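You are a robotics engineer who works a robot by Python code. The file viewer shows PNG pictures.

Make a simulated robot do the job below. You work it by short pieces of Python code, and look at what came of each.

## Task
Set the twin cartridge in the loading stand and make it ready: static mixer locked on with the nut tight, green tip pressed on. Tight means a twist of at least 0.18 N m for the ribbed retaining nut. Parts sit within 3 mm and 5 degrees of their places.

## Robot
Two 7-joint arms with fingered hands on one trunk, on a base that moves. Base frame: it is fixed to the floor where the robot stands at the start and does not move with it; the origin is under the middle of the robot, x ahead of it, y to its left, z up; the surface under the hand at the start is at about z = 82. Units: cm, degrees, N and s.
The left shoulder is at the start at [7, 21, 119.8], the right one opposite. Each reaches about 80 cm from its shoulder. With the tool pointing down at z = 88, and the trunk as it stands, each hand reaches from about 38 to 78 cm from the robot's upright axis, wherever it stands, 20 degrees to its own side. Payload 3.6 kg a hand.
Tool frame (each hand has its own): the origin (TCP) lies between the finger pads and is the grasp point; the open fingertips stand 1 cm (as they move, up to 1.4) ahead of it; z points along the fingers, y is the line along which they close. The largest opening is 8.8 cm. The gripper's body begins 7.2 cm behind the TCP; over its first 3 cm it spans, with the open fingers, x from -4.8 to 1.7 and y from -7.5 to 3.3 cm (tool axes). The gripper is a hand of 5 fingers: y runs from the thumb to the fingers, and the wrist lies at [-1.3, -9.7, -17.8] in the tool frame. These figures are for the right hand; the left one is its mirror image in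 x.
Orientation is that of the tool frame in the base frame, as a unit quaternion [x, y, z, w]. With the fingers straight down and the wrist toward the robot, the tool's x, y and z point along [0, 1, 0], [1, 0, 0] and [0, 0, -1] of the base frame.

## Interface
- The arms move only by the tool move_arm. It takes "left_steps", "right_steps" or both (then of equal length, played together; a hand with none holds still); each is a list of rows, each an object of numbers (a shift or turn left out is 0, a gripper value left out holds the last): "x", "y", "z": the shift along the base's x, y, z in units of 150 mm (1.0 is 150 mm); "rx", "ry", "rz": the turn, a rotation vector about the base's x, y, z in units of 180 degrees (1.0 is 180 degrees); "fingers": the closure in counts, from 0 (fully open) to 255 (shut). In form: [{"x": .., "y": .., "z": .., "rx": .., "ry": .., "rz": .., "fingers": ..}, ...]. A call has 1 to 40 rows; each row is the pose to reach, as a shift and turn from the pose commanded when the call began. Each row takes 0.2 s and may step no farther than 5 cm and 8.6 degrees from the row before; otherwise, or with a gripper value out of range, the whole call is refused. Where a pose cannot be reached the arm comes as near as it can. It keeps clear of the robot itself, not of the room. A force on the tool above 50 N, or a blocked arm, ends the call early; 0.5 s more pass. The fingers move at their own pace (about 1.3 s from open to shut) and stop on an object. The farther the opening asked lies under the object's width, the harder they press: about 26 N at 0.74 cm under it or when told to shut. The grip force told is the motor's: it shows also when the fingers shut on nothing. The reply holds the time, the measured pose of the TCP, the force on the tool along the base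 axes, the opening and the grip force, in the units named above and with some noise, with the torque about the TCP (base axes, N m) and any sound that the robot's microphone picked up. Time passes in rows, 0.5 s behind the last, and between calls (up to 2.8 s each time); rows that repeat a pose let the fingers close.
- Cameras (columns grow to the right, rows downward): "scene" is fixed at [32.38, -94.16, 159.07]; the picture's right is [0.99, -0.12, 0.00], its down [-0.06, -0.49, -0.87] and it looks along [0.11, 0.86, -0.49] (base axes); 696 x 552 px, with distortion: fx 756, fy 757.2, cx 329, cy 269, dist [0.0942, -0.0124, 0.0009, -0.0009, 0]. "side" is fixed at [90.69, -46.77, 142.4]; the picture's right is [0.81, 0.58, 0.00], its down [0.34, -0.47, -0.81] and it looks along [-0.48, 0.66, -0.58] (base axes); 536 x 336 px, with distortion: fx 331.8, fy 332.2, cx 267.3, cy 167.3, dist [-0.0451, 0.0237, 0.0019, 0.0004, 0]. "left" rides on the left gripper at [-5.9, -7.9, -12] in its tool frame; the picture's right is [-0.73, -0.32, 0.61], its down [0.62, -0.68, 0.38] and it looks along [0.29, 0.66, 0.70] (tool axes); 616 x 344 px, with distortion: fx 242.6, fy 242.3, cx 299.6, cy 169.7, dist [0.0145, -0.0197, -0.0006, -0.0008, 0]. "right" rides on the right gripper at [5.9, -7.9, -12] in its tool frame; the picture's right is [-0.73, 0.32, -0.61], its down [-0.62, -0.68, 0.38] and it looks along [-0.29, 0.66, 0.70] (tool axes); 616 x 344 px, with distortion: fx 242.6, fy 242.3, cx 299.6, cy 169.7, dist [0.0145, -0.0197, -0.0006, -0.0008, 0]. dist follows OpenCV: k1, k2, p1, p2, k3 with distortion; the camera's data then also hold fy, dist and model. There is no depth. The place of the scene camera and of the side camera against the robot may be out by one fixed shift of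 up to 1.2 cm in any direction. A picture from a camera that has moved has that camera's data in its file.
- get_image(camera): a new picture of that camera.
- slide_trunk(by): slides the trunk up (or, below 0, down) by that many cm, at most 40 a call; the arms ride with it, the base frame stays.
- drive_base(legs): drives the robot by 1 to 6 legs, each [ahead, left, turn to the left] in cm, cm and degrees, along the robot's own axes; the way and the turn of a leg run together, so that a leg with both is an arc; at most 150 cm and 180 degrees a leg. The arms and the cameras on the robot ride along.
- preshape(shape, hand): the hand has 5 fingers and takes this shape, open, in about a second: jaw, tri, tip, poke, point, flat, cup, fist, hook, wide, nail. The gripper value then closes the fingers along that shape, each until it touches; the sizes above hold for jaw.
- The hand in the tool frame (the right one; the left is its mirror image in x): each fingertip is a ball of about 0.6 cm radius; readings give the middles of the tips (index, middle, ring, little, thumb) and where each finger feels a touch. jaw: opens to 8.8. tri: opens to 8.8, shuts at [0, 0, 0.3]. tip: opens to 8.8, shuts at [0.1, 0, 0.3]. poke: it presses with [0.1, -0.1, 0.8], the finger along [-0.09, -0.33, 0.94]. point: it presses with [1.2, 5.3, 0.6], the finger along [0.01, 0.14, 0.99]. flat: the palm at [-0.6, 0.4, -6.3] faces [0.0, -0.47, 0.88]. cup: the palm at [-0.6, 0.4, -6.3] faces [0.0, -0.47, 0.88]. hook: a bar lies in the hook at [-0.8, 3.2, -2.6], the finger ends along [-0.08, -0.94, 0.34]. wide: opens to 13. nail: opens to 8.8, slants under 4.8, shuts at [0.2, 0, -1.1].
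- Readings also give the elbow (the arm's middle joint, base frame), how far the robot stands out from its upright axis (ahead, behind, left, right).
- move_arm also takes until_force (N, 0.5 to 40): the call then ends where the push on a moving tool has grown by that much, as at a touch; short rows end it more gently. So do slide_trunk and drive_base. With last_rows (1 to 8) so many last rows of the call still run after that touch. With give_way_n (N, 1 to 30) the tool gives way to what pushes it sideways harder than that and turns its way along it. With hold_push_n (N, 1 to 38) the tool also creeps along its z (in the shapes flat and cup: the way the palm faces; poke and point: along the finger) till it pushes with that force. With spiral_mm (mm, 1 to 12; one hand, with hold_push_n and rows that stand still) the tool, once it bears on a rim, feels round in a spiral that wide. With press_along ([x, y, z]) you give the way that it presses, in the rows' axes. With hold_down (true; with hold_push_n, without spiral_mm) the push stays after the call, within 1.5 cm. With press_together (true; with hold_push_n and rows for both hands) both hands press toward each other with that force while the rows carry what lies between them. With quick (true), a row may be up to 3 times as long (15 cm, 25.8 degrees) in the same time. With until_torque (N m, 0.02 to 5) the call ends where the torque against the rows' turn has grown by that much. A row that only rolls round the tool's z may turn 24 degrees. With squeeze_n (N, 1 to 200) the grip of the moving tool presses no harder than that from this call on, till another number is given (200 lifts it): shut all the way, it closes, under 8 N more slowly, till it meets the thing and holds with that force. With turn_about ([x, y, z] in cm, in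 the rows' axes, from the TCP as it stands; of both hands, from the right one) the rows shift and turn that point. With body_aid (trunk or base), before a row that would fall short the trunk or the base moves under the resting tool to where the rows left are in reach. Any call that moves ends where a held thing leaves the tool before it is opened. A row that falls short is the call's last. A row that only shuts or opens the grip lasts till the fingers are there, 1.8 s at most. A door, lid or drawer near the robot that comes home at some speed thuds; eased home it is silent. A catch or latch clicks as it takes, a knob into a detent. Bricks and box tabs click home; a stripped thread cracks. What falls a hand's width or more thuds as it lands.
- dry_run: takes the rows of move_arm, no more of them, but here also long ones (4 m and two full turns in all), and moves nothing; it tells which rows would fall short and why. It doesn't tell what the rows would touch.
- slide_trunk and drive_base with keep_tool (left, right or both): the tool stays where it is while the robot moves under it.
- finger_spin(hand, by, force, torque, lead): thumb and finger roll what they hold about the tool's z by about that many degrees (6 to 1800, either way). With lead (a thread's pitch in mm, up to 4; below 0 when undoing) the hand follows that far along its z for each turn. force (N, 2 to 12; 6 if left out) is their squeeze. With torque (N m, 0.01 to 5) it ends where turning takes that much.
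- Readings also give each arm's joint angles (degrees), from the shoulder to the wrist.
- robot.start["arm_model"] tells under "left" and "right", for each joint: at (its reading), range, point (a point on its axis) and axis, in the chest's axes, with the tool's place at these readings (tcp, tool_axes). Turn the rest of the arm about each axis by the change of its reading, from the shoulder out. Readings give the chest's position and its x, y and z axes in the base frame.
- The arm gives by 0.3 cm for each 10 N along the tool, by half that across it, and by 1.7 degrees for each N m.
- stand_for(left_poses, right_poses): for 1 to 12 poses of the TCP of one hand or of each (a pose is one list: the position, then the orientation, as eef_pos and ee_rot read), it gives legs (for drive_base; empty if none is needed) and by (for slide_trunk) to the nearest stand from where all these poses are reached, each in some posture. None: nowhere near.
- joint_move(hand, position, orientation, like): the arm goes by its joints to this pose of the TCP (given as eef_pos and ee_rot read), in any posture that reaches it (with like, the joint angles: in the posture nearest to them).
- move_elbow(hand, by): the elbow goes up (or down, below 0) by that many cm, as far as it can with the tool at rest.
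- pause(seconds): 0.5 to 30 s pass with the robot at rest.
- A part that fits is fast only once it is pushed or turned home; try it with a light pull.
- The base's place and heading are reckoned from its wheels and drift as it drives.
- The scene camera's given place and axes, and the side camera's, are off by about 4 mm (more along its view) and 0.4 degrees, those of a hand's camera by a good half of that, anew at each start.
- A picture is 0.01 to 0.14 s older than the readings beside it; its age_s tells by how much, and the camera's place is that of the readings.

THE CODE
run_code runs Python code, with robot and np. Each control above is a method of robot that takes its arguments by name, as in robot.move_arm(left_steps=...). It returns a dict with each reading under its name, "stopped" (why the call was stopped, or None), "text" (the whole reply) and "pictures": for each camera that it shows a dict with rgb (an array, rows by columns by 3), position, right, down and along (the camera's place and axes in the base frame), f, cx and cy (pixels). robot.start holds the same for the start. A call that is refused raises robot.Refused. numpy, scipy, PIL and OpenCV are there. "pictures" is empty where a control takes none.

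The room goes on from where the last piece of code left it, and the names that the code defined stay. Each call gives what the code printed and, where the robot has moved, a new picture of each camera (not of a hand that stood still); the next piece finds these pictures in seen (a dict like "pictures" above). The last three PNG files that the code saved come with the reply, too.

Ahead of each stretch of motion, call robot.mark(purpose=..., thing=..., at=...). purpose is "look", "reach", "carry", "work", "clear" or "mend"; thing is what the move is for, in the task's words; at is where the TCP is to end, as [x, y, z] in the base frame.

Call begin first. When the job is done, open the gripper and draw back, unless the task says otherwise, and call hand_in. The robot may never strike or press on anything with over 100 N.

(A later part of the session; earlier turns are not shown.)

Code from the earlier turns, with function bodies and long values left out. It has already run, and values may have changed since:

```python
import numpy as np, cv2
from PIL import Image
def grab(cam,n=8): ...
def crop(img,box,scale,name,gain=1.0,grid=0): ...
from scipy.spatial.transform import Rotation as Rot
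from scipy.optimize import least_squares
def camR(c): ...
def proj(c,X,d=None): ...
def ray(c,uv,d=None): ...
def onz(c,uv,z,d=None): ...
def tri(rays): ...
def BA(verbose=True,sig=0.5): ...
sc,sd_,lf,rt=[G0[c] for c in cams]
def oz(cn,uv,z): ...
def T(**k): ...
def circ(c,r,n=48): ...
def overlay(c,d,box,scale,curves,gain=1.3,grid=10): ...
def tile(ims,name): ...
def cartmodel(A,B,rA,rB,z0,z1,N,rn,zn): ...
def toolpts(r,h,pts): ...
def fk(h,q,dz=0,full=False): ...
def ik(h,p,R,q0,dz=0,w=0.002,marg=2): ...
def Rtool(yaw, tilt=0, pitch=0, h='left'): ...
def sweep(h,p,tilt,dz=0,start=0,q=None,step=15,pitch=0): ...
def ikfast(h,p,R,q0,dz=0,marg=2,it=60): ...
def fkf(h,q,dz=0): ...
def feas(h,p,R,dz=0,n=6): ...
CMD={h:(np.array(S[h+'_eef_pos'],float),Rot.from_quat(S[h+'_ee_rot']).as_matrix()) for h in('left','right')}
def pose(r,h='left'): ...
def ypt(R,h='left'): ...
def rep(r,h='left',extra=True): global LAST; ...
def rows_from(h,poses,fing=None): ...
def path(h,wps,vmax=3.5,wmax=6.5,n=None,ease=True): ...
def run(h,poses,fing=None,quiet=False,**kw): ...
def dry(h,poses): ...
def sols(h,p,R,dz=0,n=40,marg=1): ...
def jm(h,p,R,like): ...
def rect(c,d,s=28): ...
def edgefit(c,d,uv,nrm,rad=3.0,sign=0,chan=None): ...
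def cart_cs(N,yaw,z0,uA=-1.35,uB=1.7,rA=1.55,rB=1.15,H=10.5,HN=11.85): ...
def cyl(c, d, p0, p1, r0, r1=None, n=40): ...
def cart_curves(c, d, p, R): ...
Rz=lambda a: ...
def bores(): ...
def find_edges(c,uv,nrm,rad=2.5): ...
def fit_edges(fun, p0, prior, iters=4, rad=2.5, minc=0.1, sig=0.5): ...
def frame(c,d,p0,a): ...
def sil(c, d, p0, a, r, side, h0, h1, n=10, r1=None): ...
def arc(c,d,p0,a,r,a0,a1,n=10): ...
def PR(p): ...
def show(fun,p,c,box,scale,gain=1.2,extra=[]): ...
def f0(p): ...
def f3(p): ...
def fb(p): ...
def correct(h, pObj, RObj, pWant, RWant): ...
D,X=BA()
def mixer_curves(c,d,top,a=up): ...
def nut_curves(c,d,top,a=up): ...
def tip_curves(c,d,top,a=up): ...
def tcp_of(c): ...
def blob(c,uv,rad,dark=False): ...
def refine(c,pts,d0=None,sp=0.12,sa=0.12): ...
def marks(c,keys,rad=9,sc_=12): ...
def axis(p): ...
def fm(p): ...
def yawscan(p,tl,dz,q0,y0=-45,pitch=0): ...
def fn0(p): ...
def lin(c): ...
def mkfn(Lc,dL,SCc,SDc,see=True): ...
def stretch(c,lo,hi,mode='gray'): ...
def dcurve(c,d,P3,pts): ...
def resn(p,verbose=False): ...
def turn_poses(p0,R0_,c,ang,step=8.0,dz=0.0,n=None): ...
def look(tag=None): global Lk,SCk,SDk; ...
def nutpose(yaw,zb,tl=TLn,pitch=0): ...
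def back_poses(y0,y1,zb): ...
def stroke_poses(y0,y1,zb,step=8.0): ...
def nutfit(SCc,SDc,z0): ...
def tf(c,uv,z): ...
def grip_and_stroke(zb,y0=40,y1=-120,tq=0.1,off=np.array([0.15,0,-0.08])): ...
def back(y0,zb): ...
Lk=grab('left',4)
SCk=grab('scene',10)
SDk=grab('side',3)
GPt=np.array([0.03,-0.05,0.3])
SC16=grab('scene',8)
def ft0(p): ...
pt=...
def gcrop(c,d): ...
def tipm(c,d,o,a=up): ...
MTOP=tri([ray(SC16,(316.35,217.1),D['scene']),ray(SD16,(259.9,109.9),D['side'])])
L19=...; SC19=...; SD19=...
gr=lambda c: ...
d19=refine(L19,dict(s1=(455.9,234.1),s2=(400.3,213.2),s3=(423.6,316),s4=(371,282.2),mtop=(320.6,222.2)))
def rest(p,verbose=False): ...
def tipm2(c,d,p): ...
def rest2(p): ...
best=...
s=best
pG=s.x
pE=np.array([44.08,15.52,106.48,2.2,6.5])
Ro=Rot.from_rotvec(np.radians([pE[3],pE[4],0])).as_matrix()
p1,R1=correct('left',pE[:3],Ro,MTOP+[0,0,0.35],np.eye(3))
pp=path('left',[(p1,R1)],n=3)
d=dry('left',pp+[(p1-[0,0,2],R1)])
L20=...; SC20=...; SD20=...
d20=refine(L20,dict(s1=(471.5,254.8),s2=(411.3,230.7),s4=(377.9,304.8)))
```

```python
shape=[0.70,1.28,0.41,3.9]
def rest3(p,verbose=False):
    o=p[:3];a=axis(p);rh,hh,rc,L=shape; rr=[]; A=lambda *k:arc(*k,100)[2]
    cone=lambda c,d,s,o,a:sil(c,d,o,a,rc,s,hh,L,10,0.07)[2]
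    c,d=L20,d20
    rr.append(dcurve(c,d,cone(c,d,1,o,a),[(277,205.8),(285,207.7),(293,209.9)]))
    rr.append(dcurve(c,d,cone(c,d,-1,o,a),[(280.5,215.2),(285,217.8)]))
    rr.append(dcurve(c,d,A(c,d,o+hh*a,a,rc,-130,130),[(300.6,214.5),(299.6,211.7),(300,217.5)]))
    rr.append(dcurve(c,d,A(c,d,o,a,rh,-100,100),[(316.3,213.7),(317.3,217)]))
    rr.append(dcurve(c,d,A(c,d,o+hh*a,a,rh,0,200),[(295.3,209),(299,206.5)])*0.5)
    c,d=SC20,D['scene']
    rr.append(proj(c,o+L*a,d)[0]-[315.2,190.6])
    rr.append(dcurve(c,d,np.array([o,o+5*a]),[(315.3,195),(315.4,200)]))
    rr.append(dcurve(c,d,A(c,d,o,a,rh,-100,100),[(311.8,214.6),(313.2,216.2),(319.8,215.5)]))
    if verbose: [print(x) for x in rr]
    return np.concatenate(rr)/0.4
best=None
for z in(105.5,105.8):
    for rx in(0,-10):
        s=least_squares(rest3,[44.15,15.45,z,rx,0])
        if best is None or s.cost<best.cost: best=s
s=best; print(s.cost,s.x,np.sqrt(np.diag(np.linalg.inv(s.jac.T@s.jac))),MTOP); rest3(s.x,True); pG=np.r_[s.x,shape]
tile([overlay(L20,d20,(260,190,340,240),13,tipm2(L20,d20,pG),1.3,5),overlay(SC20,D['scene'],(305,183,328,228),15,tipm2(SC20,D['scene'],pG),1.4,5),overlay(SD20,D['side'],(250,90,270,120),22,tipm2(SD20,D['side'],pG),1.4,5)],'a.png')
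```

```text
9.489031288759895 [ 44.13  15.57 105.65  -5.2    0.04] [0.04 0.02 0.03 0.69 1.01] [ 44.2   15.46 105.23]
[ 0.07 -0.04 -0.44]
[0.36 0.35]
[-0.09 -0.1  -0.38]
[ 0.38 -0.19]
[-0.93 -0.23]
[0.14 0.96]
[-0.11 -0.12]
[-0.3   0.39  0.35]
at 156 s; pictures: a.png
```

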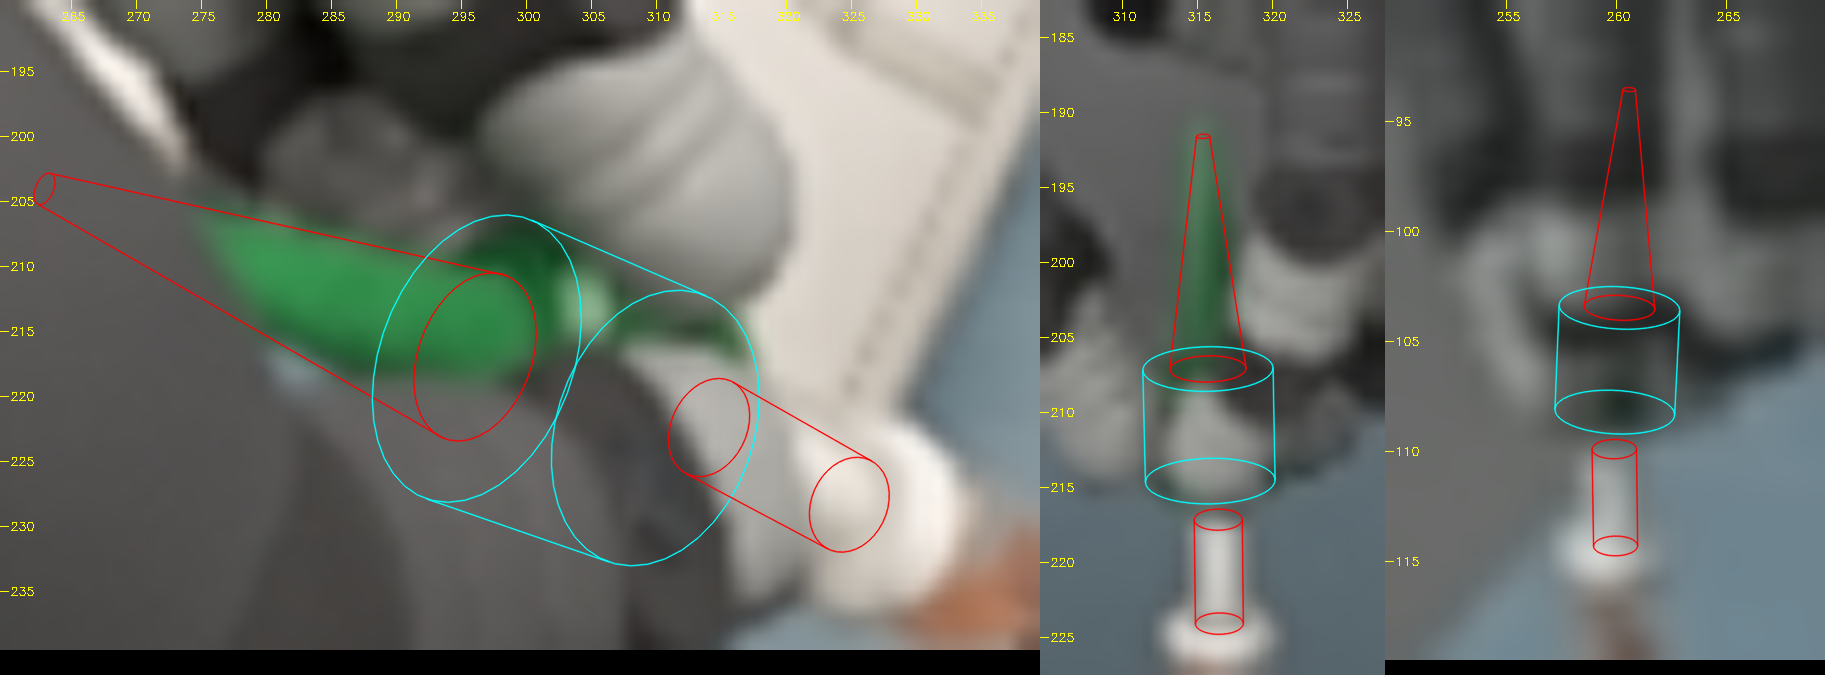

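```python
Ro=Rot.from_rotvec(np.radians([-4.6,0,0])).as_matrix()
p1,R1=correct('left',pG[:3],Ro,MTOP+[0,0,0.3],np.eye(3)); print(p1,ypt(R1))
robot.mark(purpose='work',thing='green tip',at=[float(p1[0]),float(p1[1]),float(p1[2]-1.5)])
pp=path('left',[(p1,R1)],n=2)+[(p1-[0,0,k],R1) for k in np.arange(0.15,1.96,0.15)]
r=run('left',pp,until_force=4)
def look2():
    global Lk,SCk,SDk
    Lk=grab('left',3); SCk=grab('scene',8); SDk=grab('side',5)
    tile([crop(Lk['f32'],(265,190,345,250),11,None,1.3,5),crop(SCk['f32'],(303,188,330,240),16,None,1.4,5),crop(SDk['f32'],(250,92,270,128),22,None,1.4,5)],'a.png')
look2()
```

```text
[ 44.29  15.26 106.29] [-18.47  -4.29   5.42]
t 158.3 stop: stopped in row 10 (left hand): the force on the tool changed by as much as was asked; the commanded pose now lies on the row's line, as far along as the tool got | pos [ 44.4   15.32 105.64] ypt [-18.61  -4.22   5.3 ] F [0.2, 1.0, -1.7] T [-0.02, 0.03, -0.01] w 0.52 gf 14.3
   tips [[-0.74, 0.29, 0.15], [0.82, 0.88, 0.4], [2.01, -0.37, -5.52], [3.16, -0.39, -5.95], [-0.29, -0.59, 0.15]] q [103.5, 61.0, -102.1, 139.0, 53.5, -68.5, 67.1] chest z 121.46
    left_touch [[-0.32, 0.35, 0.26], [0.8, 0.67, 0.35], None, None, [0.03, -0.28, 0.13]]
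    left joints allow a turn about the tool's z of [150.0, -120.0]
    stopped in row 10 (left hand) the force on the tool changed by as much as was asked; the commanded pose now lies on the row's line, as far along as the tool got
at 158 s; pictures: scene, left, side, a.png
```

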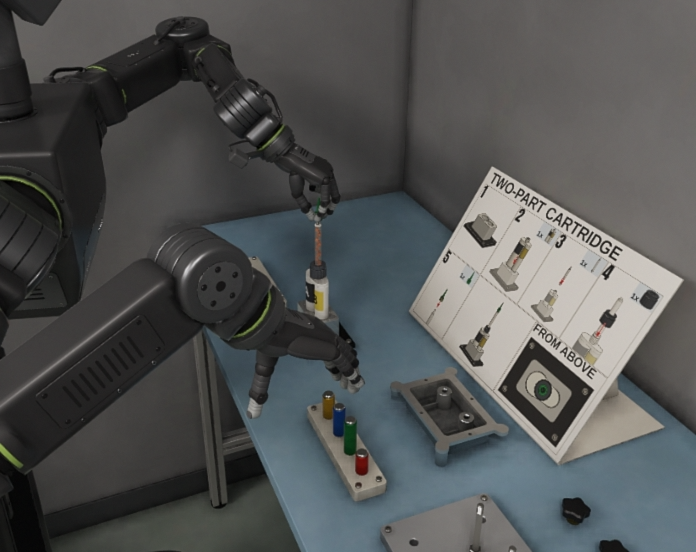

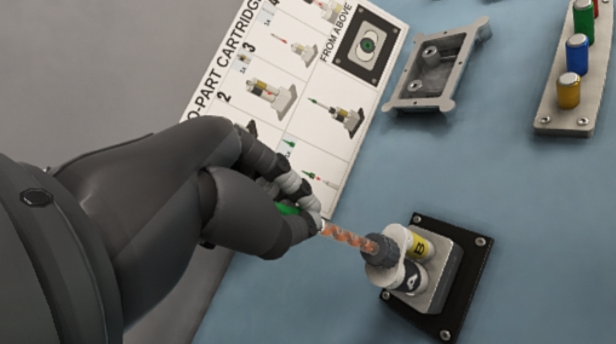

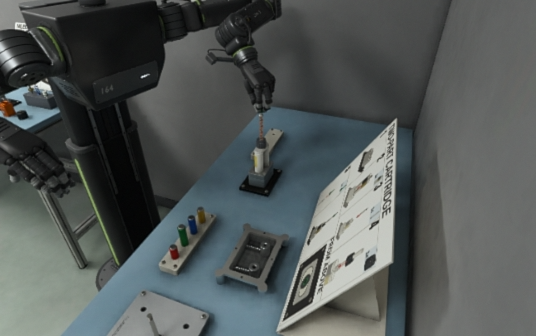

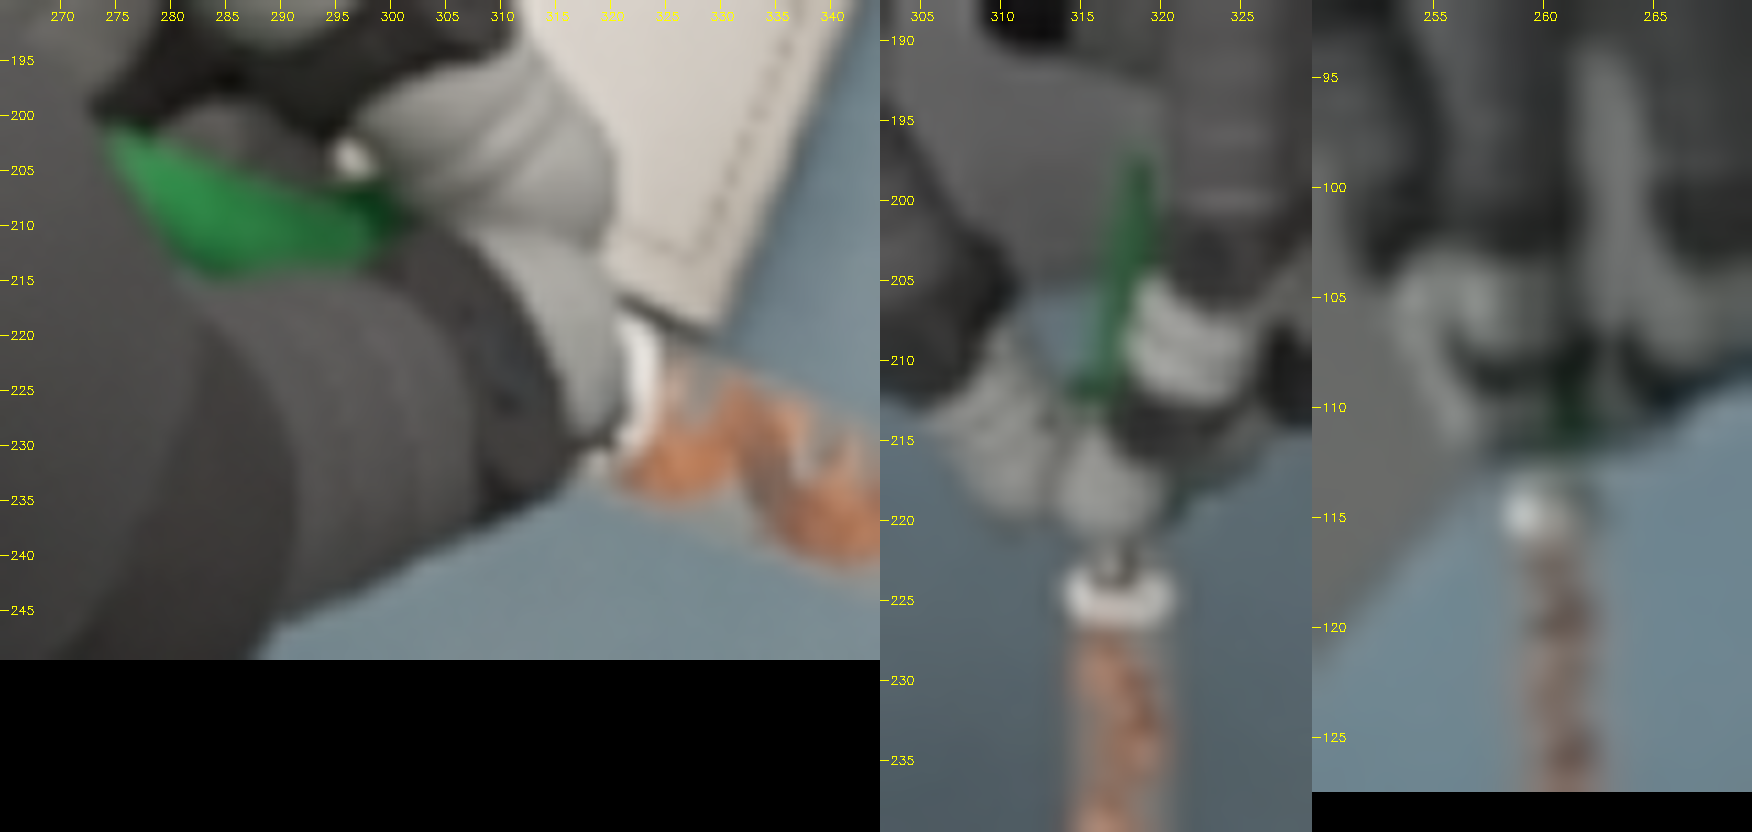

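```python
p0,R0c=CMD['left']
o=np.array([44.33,15.48,105.0]); Ro=Rot.from_rotvec(np.radians([0,4,0])).as_matrix()
p1,R1=correct('left',o,Ro,[44.2,15.46,104.95],np.eye(3)); print(p1-p0,ypt(R1))
pp=path('left',[(p1,R1)],n=2)+[(p1-[0,0,k],R1) for k in np.arange(0.15,1.36,0.15)]
r=run('left',pp,until_force=12)
print([l for l in r['text'].split('\n') if 'sound' in l or 'heard' in l or 'click' in l])
look2()
```

```text
[-0.17 -0.02 -0.05] [-18.78  -5.46   9.09]
t 161.0 stop: None | pos [ 43.96  15.02 104.54] ypt [-18.77  -5.72   9.09] F [-0.3, -1.1, 4.6] T [0.04, -0.04, -0.01] w 0.43 gf 13.9
   tips [[-0.57, -0.22, -0.04], [0.88, 0.92, 0.39], [2.01, -0.37, -5.52], [3.16, -0.39, -5.95], [0.47, -0.68, 0.11]] q [100.2, 61.6, -103.3, 141.8, 43.9, -69.1, 70.9] chest z 121.47
    left_touch [None, [0.86, 0.72, 0.33], None, None, [0.43, -0.45, 0.12]]
    left joints allow a turn about the tool's z of [220.0, -110.0]
    heard snap
['heard: snap']
at 161 s; pictures: scene, left, side, a.png
```

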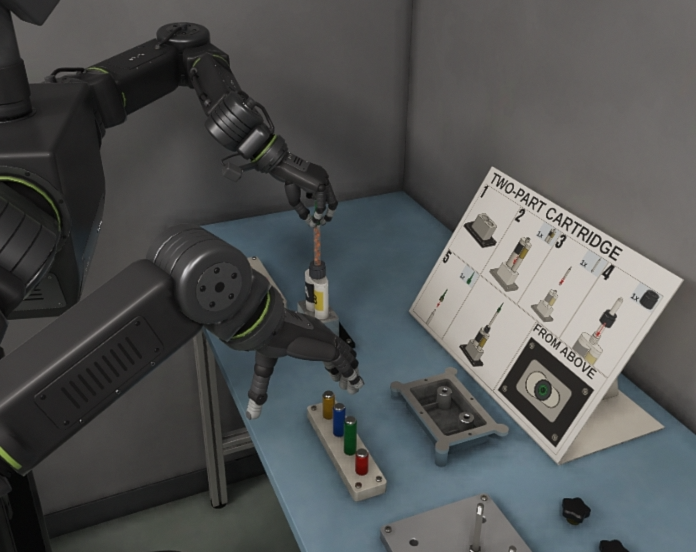

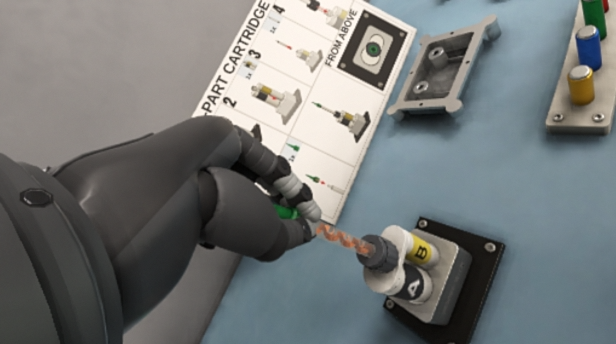

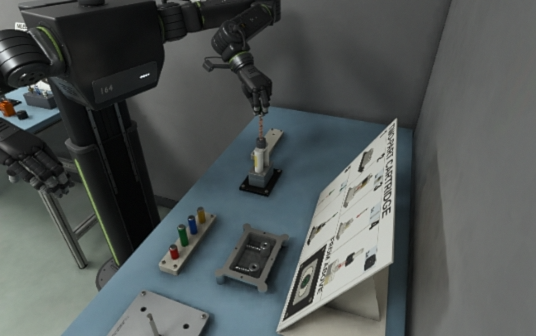

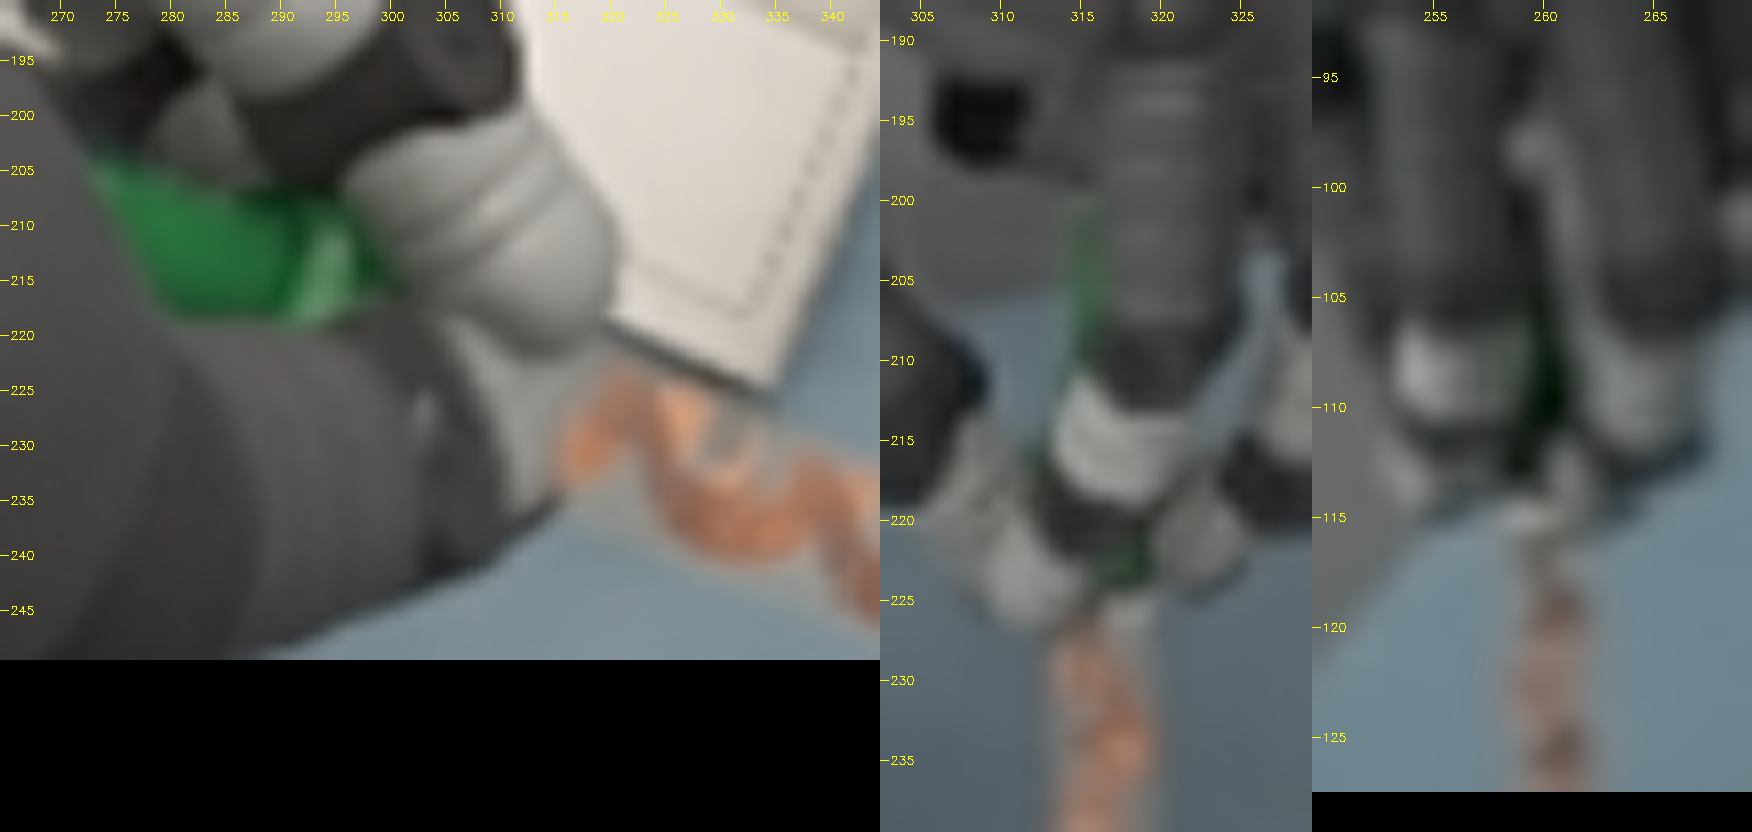

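```python
p0,R0c=CMD['left']
robot.mark(purpose='clear',thing='green tip',at=[44.2,15.4,106.1])
Rq=Rtool(-19,-2,3); pq=np.array([44.2,15.46,105.9])-Rq@GPt
pp=path('left',[(pq,Rq)],n=3)
r=run('left',[CMD['left']]+pp,fing=[165]*4)
Lk=grab('left',4); SCk=grab('scene',12); SDk=grab('side',8)
tile([crop(Lk['f32'],(260,185,345,250),11,None,1.3,5),crop(SCk['f32'],(303,188,330,240),16,None,1.4,5),crop(SDk['f32'],(250,92,270,128),22,None,1.4,5)],'a.png')
```

```text
t 164.7 stop: None | pos [ 43.95  15.16 106.18] ypt [-19.16  -2.24  -2.76] F [-0.8, -0.6, 0.9] T [-0.01, 0.02, -0.02] w 3.17 gf 0.1
   tips [[-0.78, 2.12, 0.21], [0.77, 2.12, 0.25], [2.15, -0.62, -4.73], [3.09, -0.78, -5.16], [-0.04, -2.17, 0.2]] q [104.9, 59.1, -99.8, 133.6, 67.1, -69.7, 60.2] chest z 121.45
    left joints allow a turn about the tool's z of [130.0, -110.0]
at 165 s; pictures: scene, left, side, a.png
```

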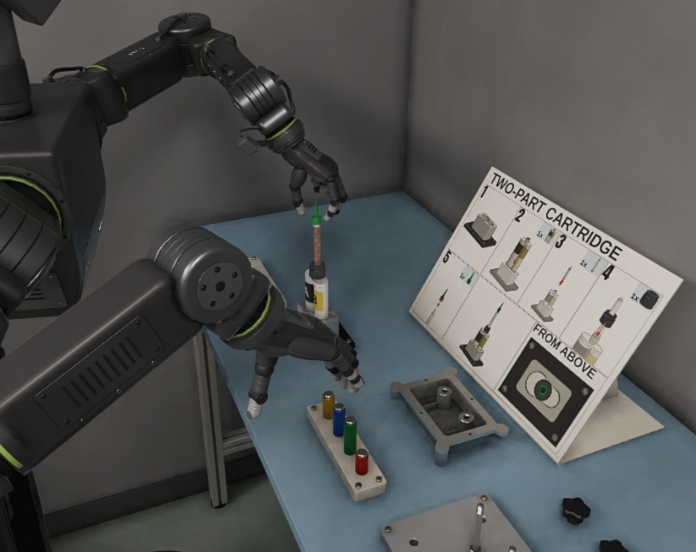

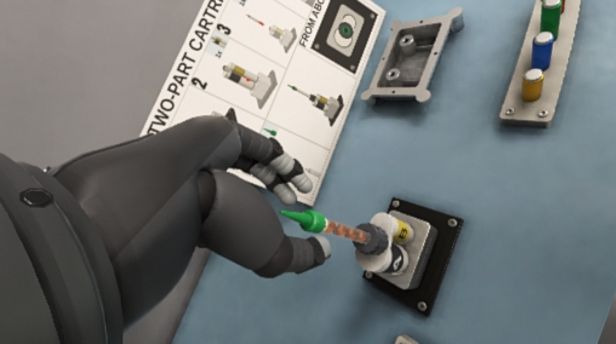

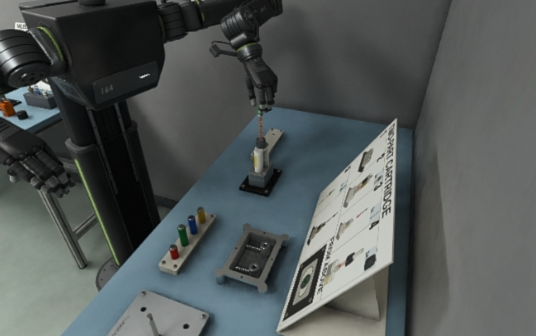

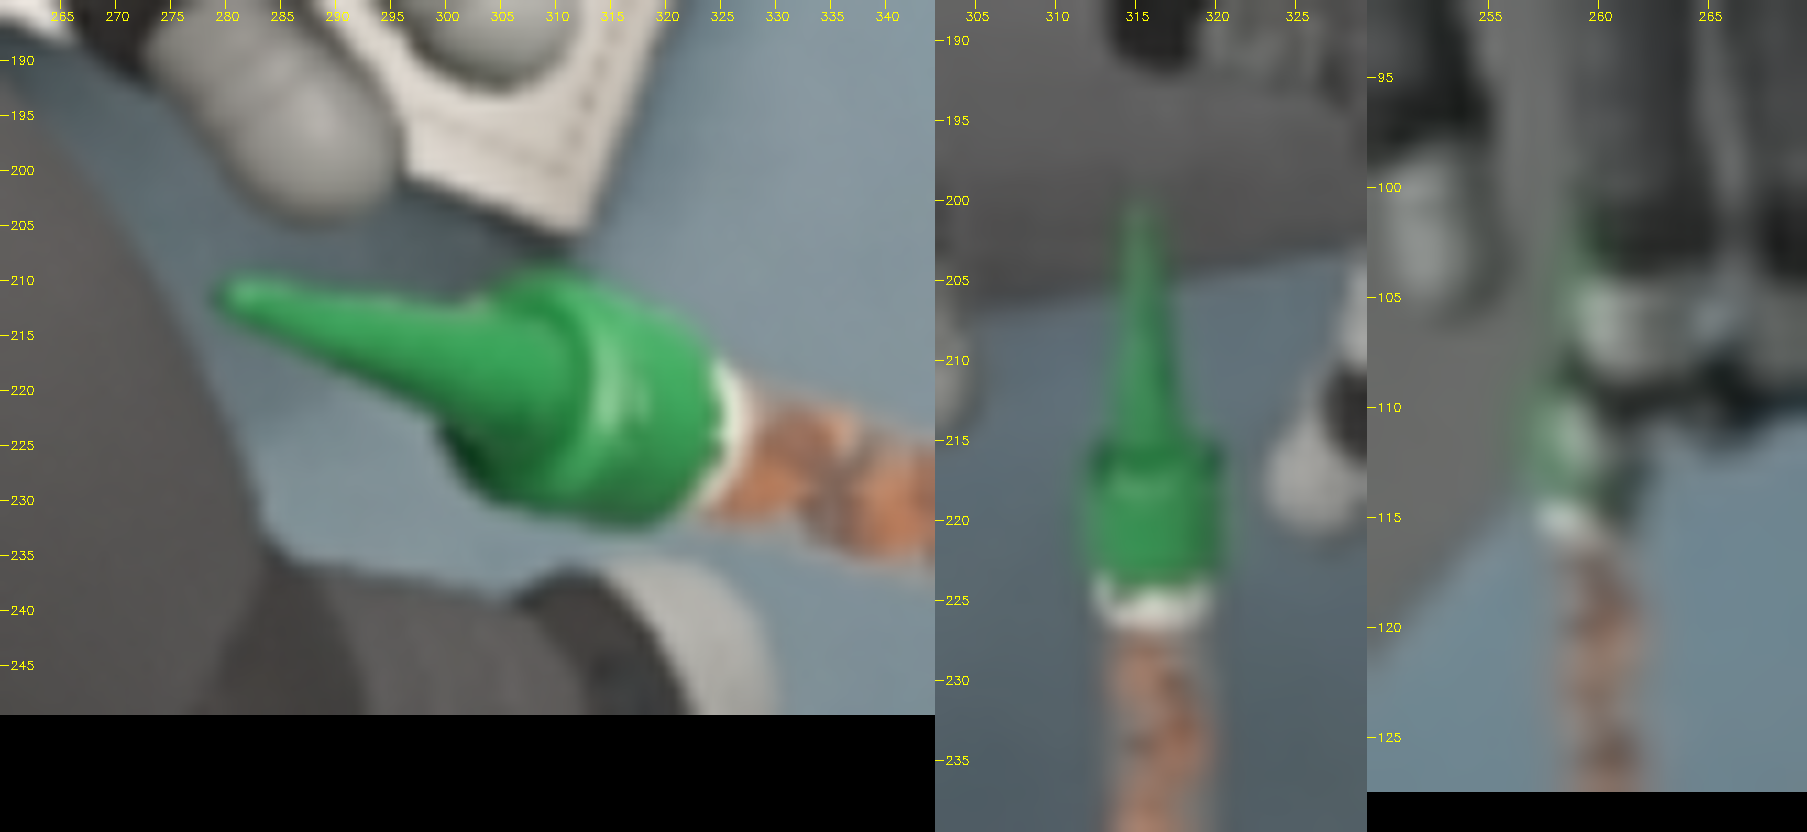

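```python
L21,SC21,SD21=Lk,SCk,SDk
tile(marks(L21,['s1','s2','s3','s4'],sc_=14),'b.png')
X['msh']=MTOP-[0,0,1.25]
def ft1(p):
    o=p[:3];a=axis(p); rh,hh,rc,L=shape; out=[]; rad=lambda h:rc+(0.07-rc)*(h-hh)/(L-hh)
    dd=D['left']+np.r_[p[5:7],0,0,0,0]
    c,d=L21,dd
    out+=[arc(c,d,o,a,rh,-40,40,10),sil(c,d,o,a,rh,1,0.1,1.1,6),sil(c,d,o,a,rh,-1,0.1,1.1,6)]+[sil(c,d,o,a,rad(2.1),s,2.1,3.6,10,rad(3.6)) for s in(1,-1)]+[arc(c,d,o+hh*a,a,rh,95,125,4),arc(c,d,o+hh*a,a,rh,225,265,6)]
    c,d=SC21,D['scene']; out+=[arc(c,d,o,a,rh,-50,50,8),sil(c,d,o,a,rh,1,0.1,1.1,6),sil(c,d,o,a,rh,-1,0.1,1.1,6)]+[sil(c,d,o,a,rad(1.7),s,1.7,3.0,8,rad(3.0)) for s in(1,-1)]
    return out
pq_,sd,per=fit_edges(ft1,[44.17,15.42,104.2,0,0,0,0],np.array([.1,.08,.5,5,5,.2,.2]),minc=0.04,iters=5); print(pq_,sd,np.array([x if x is not None else np.nan for x in per]))
# vertical profiles down the axis, before and after
for nm,c in(('before',SC16),('after',SC21)):
    col=c['f32'][214:230,315:318].mean(1); print(nm); print(np.c_[np.arange(214,230),col].round(0).T)
print(proj(SC21,[[44.2,15.46,z] for z in(103.7,104.0,104.25,105.23)],D['scene']))
tile([show(ft1,pq_,L21,(270,195,340,245),13),show(ft1,pq_,SC21,(305,195,328,232),17),crop(SC16['f32'],(305,195,328,232),17,None,1.2,10)],'a.png')
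```

```text
s1 [451.58 222.72]
s2 [394.74 203.73]
s3 [421.51 306.5 ]
s4 [368.15 274.62]
[ 44.19  15.46 104.22   0.38  -0.63   0.04   0.1 ] [0.03 0.09 0.06 0.49 0.85 0.04 0.08] [-0.24 -0.04 -0.06  0.15 -0.16 -0.64 -1.09 -0.15 -0.11  0.19 -0.2  -0.16]
before
[[214. 215. 216. 217. 218. 219. 220. 221. 222. 223. 224. 225. 226. 227. 228. 229.]
 [ 55.  56.  77. 136. 174. 169. 167. 165. 165. 173. 167. 196. 193. 134. 109. 123.]
 [ 68.  68.  84. 140. 175. 170. 168. 165. 163. 170. 162. 190. 184. 118.  84.  91.]
 [ 75.  74.  88. 140. 173. 166. 164. 160. 158. 163. 155. 183. 176. 109.  72.  75.]]
after
[[214. 215. 216. 217. 218. 219. 220. 221. 222. 223. 224. 225. 226. 227. 228. 229.]
 [ 32.  29.  21.  29.  44.  37.  32.  30.  32.  36.  64. 144. 174. 129. 109. 121.]
 [ 99.  97.  89. 100. 118. 114. 112. 112. 112. 105. 108. 159. 170. 114.  85.  90.]
 [ 51.  48.  39.  47.  62.  56.  52.  52.  52.  51.  69. 137. 158. 103.  73.  75.]]
[[316.47 225.61]
 [316.45 223.96]
 [316.44 222.57]
 [316.38 217.13]]
at 165 s; pictures: b.png, a.png
```

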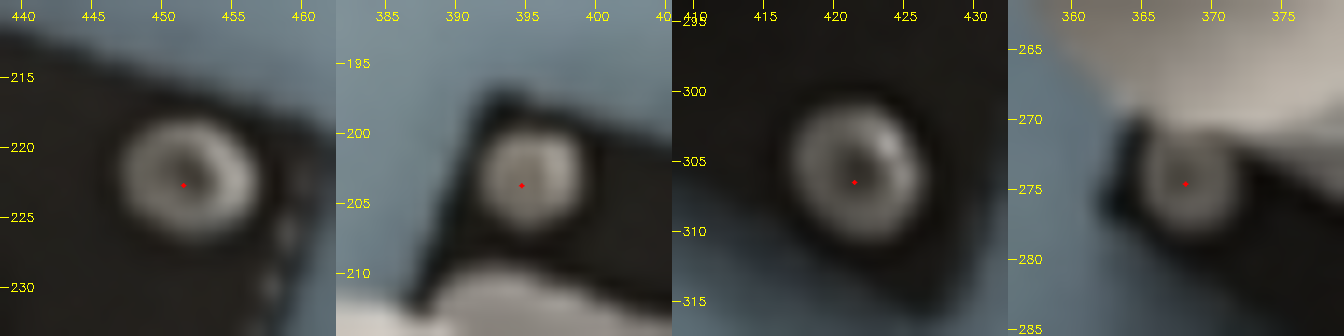

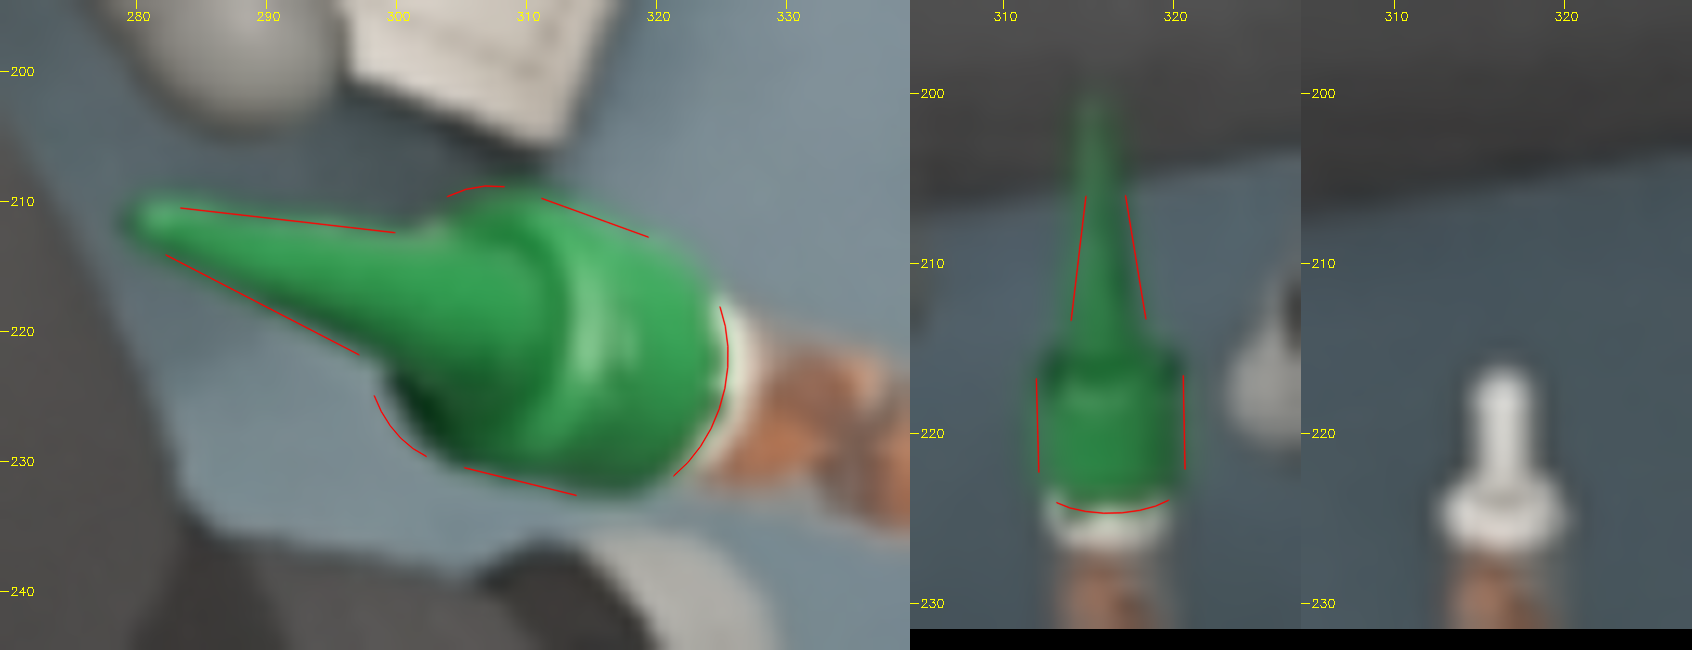

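```python
p0,R0c=CMD['left']
end=np.array([47,33,113.0])
pp=path('left',[(p0+[0.3,1.0,2.6],R0c),(p0+[1.2,6,5.5],Rtool(-23,0,1)),(end,Rtool(-32))],vmax=3)
d=dry('left',pp)
if 'short' not in d['text']:
    robot.mark(purpose='clear',thing='twin cartridge with mixer and green tip',at=[float(v) for v in end])
    n=len(pp); r=run('left',pp,fing=list(np.linspace(150,0,n)))
    print([l for l in r['text'].split('\n') if 'heard' in l])
    SCf=grab('scene',8); SDf=grab('side',6); Lf=grab('left',3)
    tile([crop(SCf['f32'],(285,190,355,335),7,None,1.2,10),crop(SDf['f32'],(235,92,290,200),9,None,1.2,10)],'a.png')
    print('nut',nutfit(SCf,SDf,96.55))
    print('tip apex',tri([ray(SCf,blob(gr(SCf),(315.5,201),2.0),D['scene']),ray(SDf,(259.5,99.5),D['side'])]))
    a=np.abs(SDf['f32']-sd_['f32']).mean(2); Image.fromarray(np.clip(a*4,0,255).astype(np.uint8)).resize((1072,672)).save('b.png')
```

```text
every row is in reach
left fingertips at the last pose, as now bent (base frame): [[48.2, 31.1, 112.7], [49.1, 32.4, 112.7], [47.4, 35.0, 117.7], [47.9, 35.9, 118.2], [45.0, 34.0, 112.8]]
t 167.8 stop: None | pos [ 46.93  32.8  113.05] ypt [-32.2   -0.04   0.16] F [-0.3, 1.2, 0.0] T [0.0, -0.03, -0.02] w 8.14 gf 0.1
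   tips [[-0.83, 5.02, 0.31], [0.72, 4.97, 0.3], [2.15, -0.62, -4.73], [3.09, -0.78, -5.16], [0.01, -5.0, 0.1]] q [106.1, 82.8, -89.8, 113.0, 98.9, -66.9, -1.1] chest z 121.44
    left joints allow a turn about the tool's z of [50.0, -80.0]
[]
nut [44.22 15.45 96.59]
tip apex [ 44.07  15.47 107.9 ]
at 169 s; pictures: scene, left, side, a.png, b.png
```

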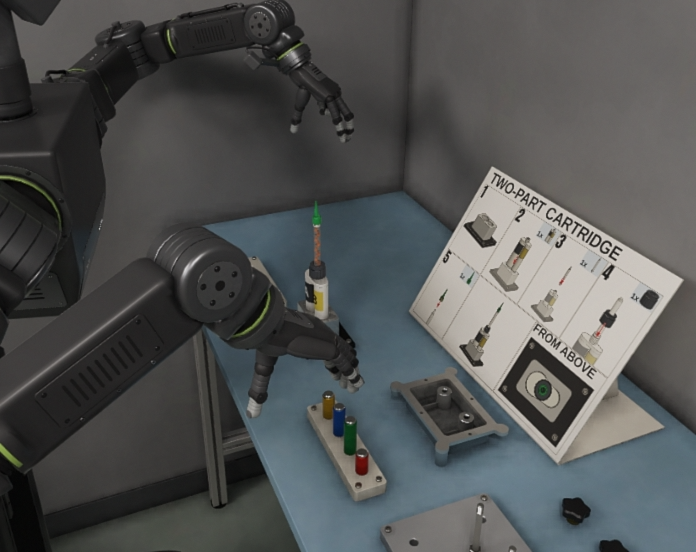

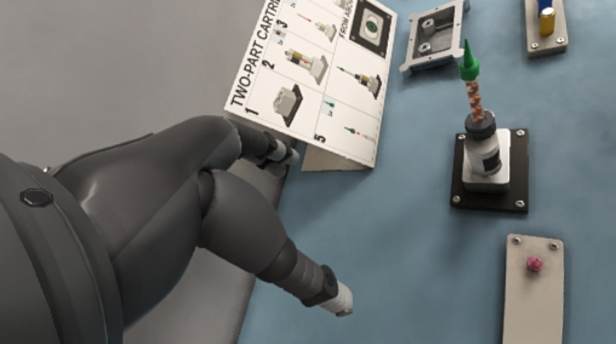

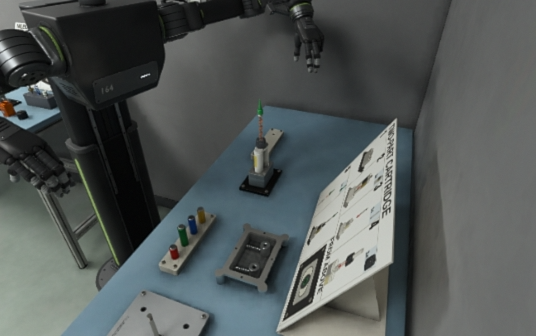

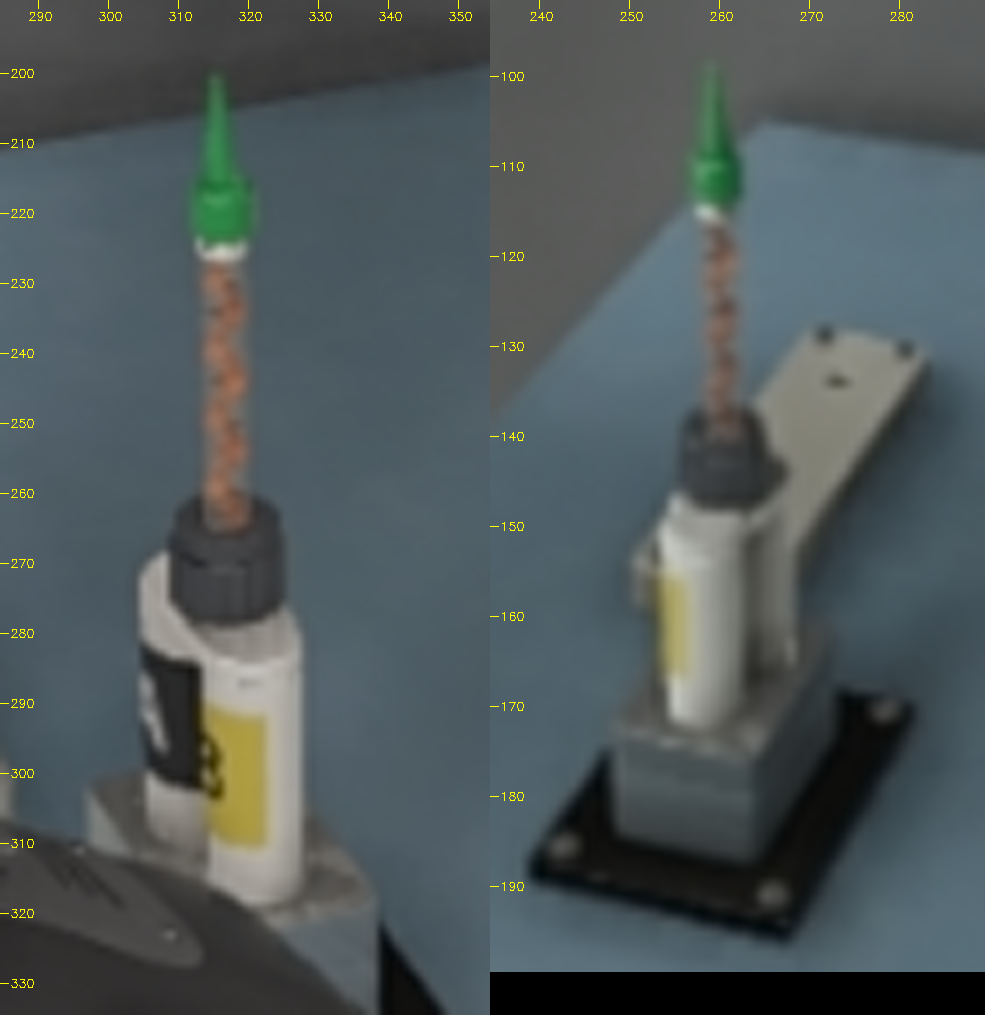

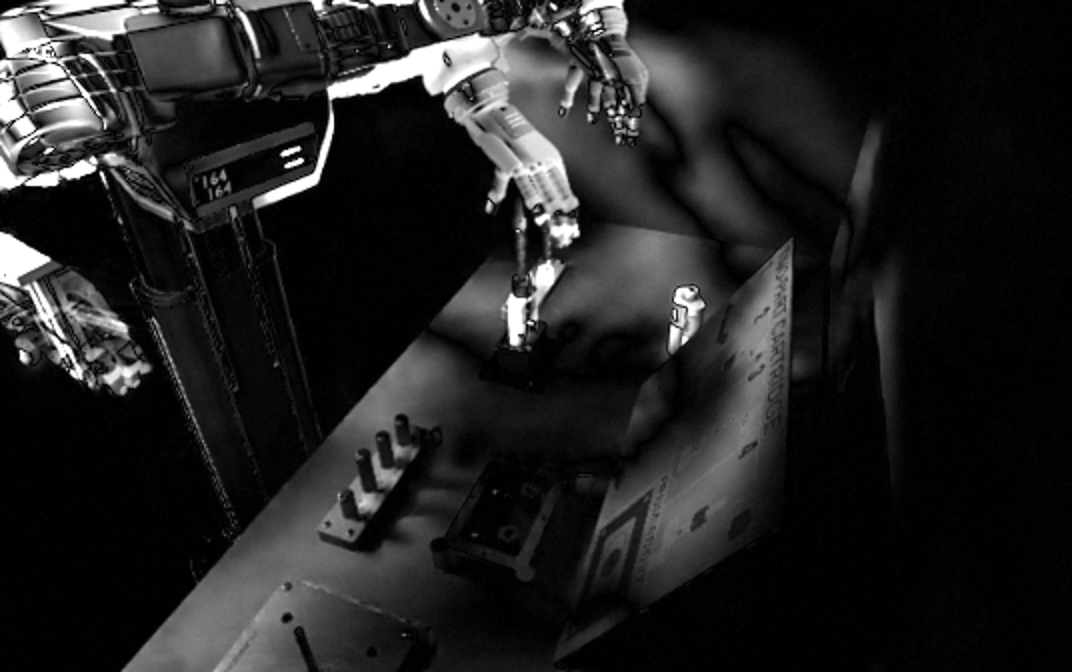

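Request:
hand_in()

```text
Handed in.
```

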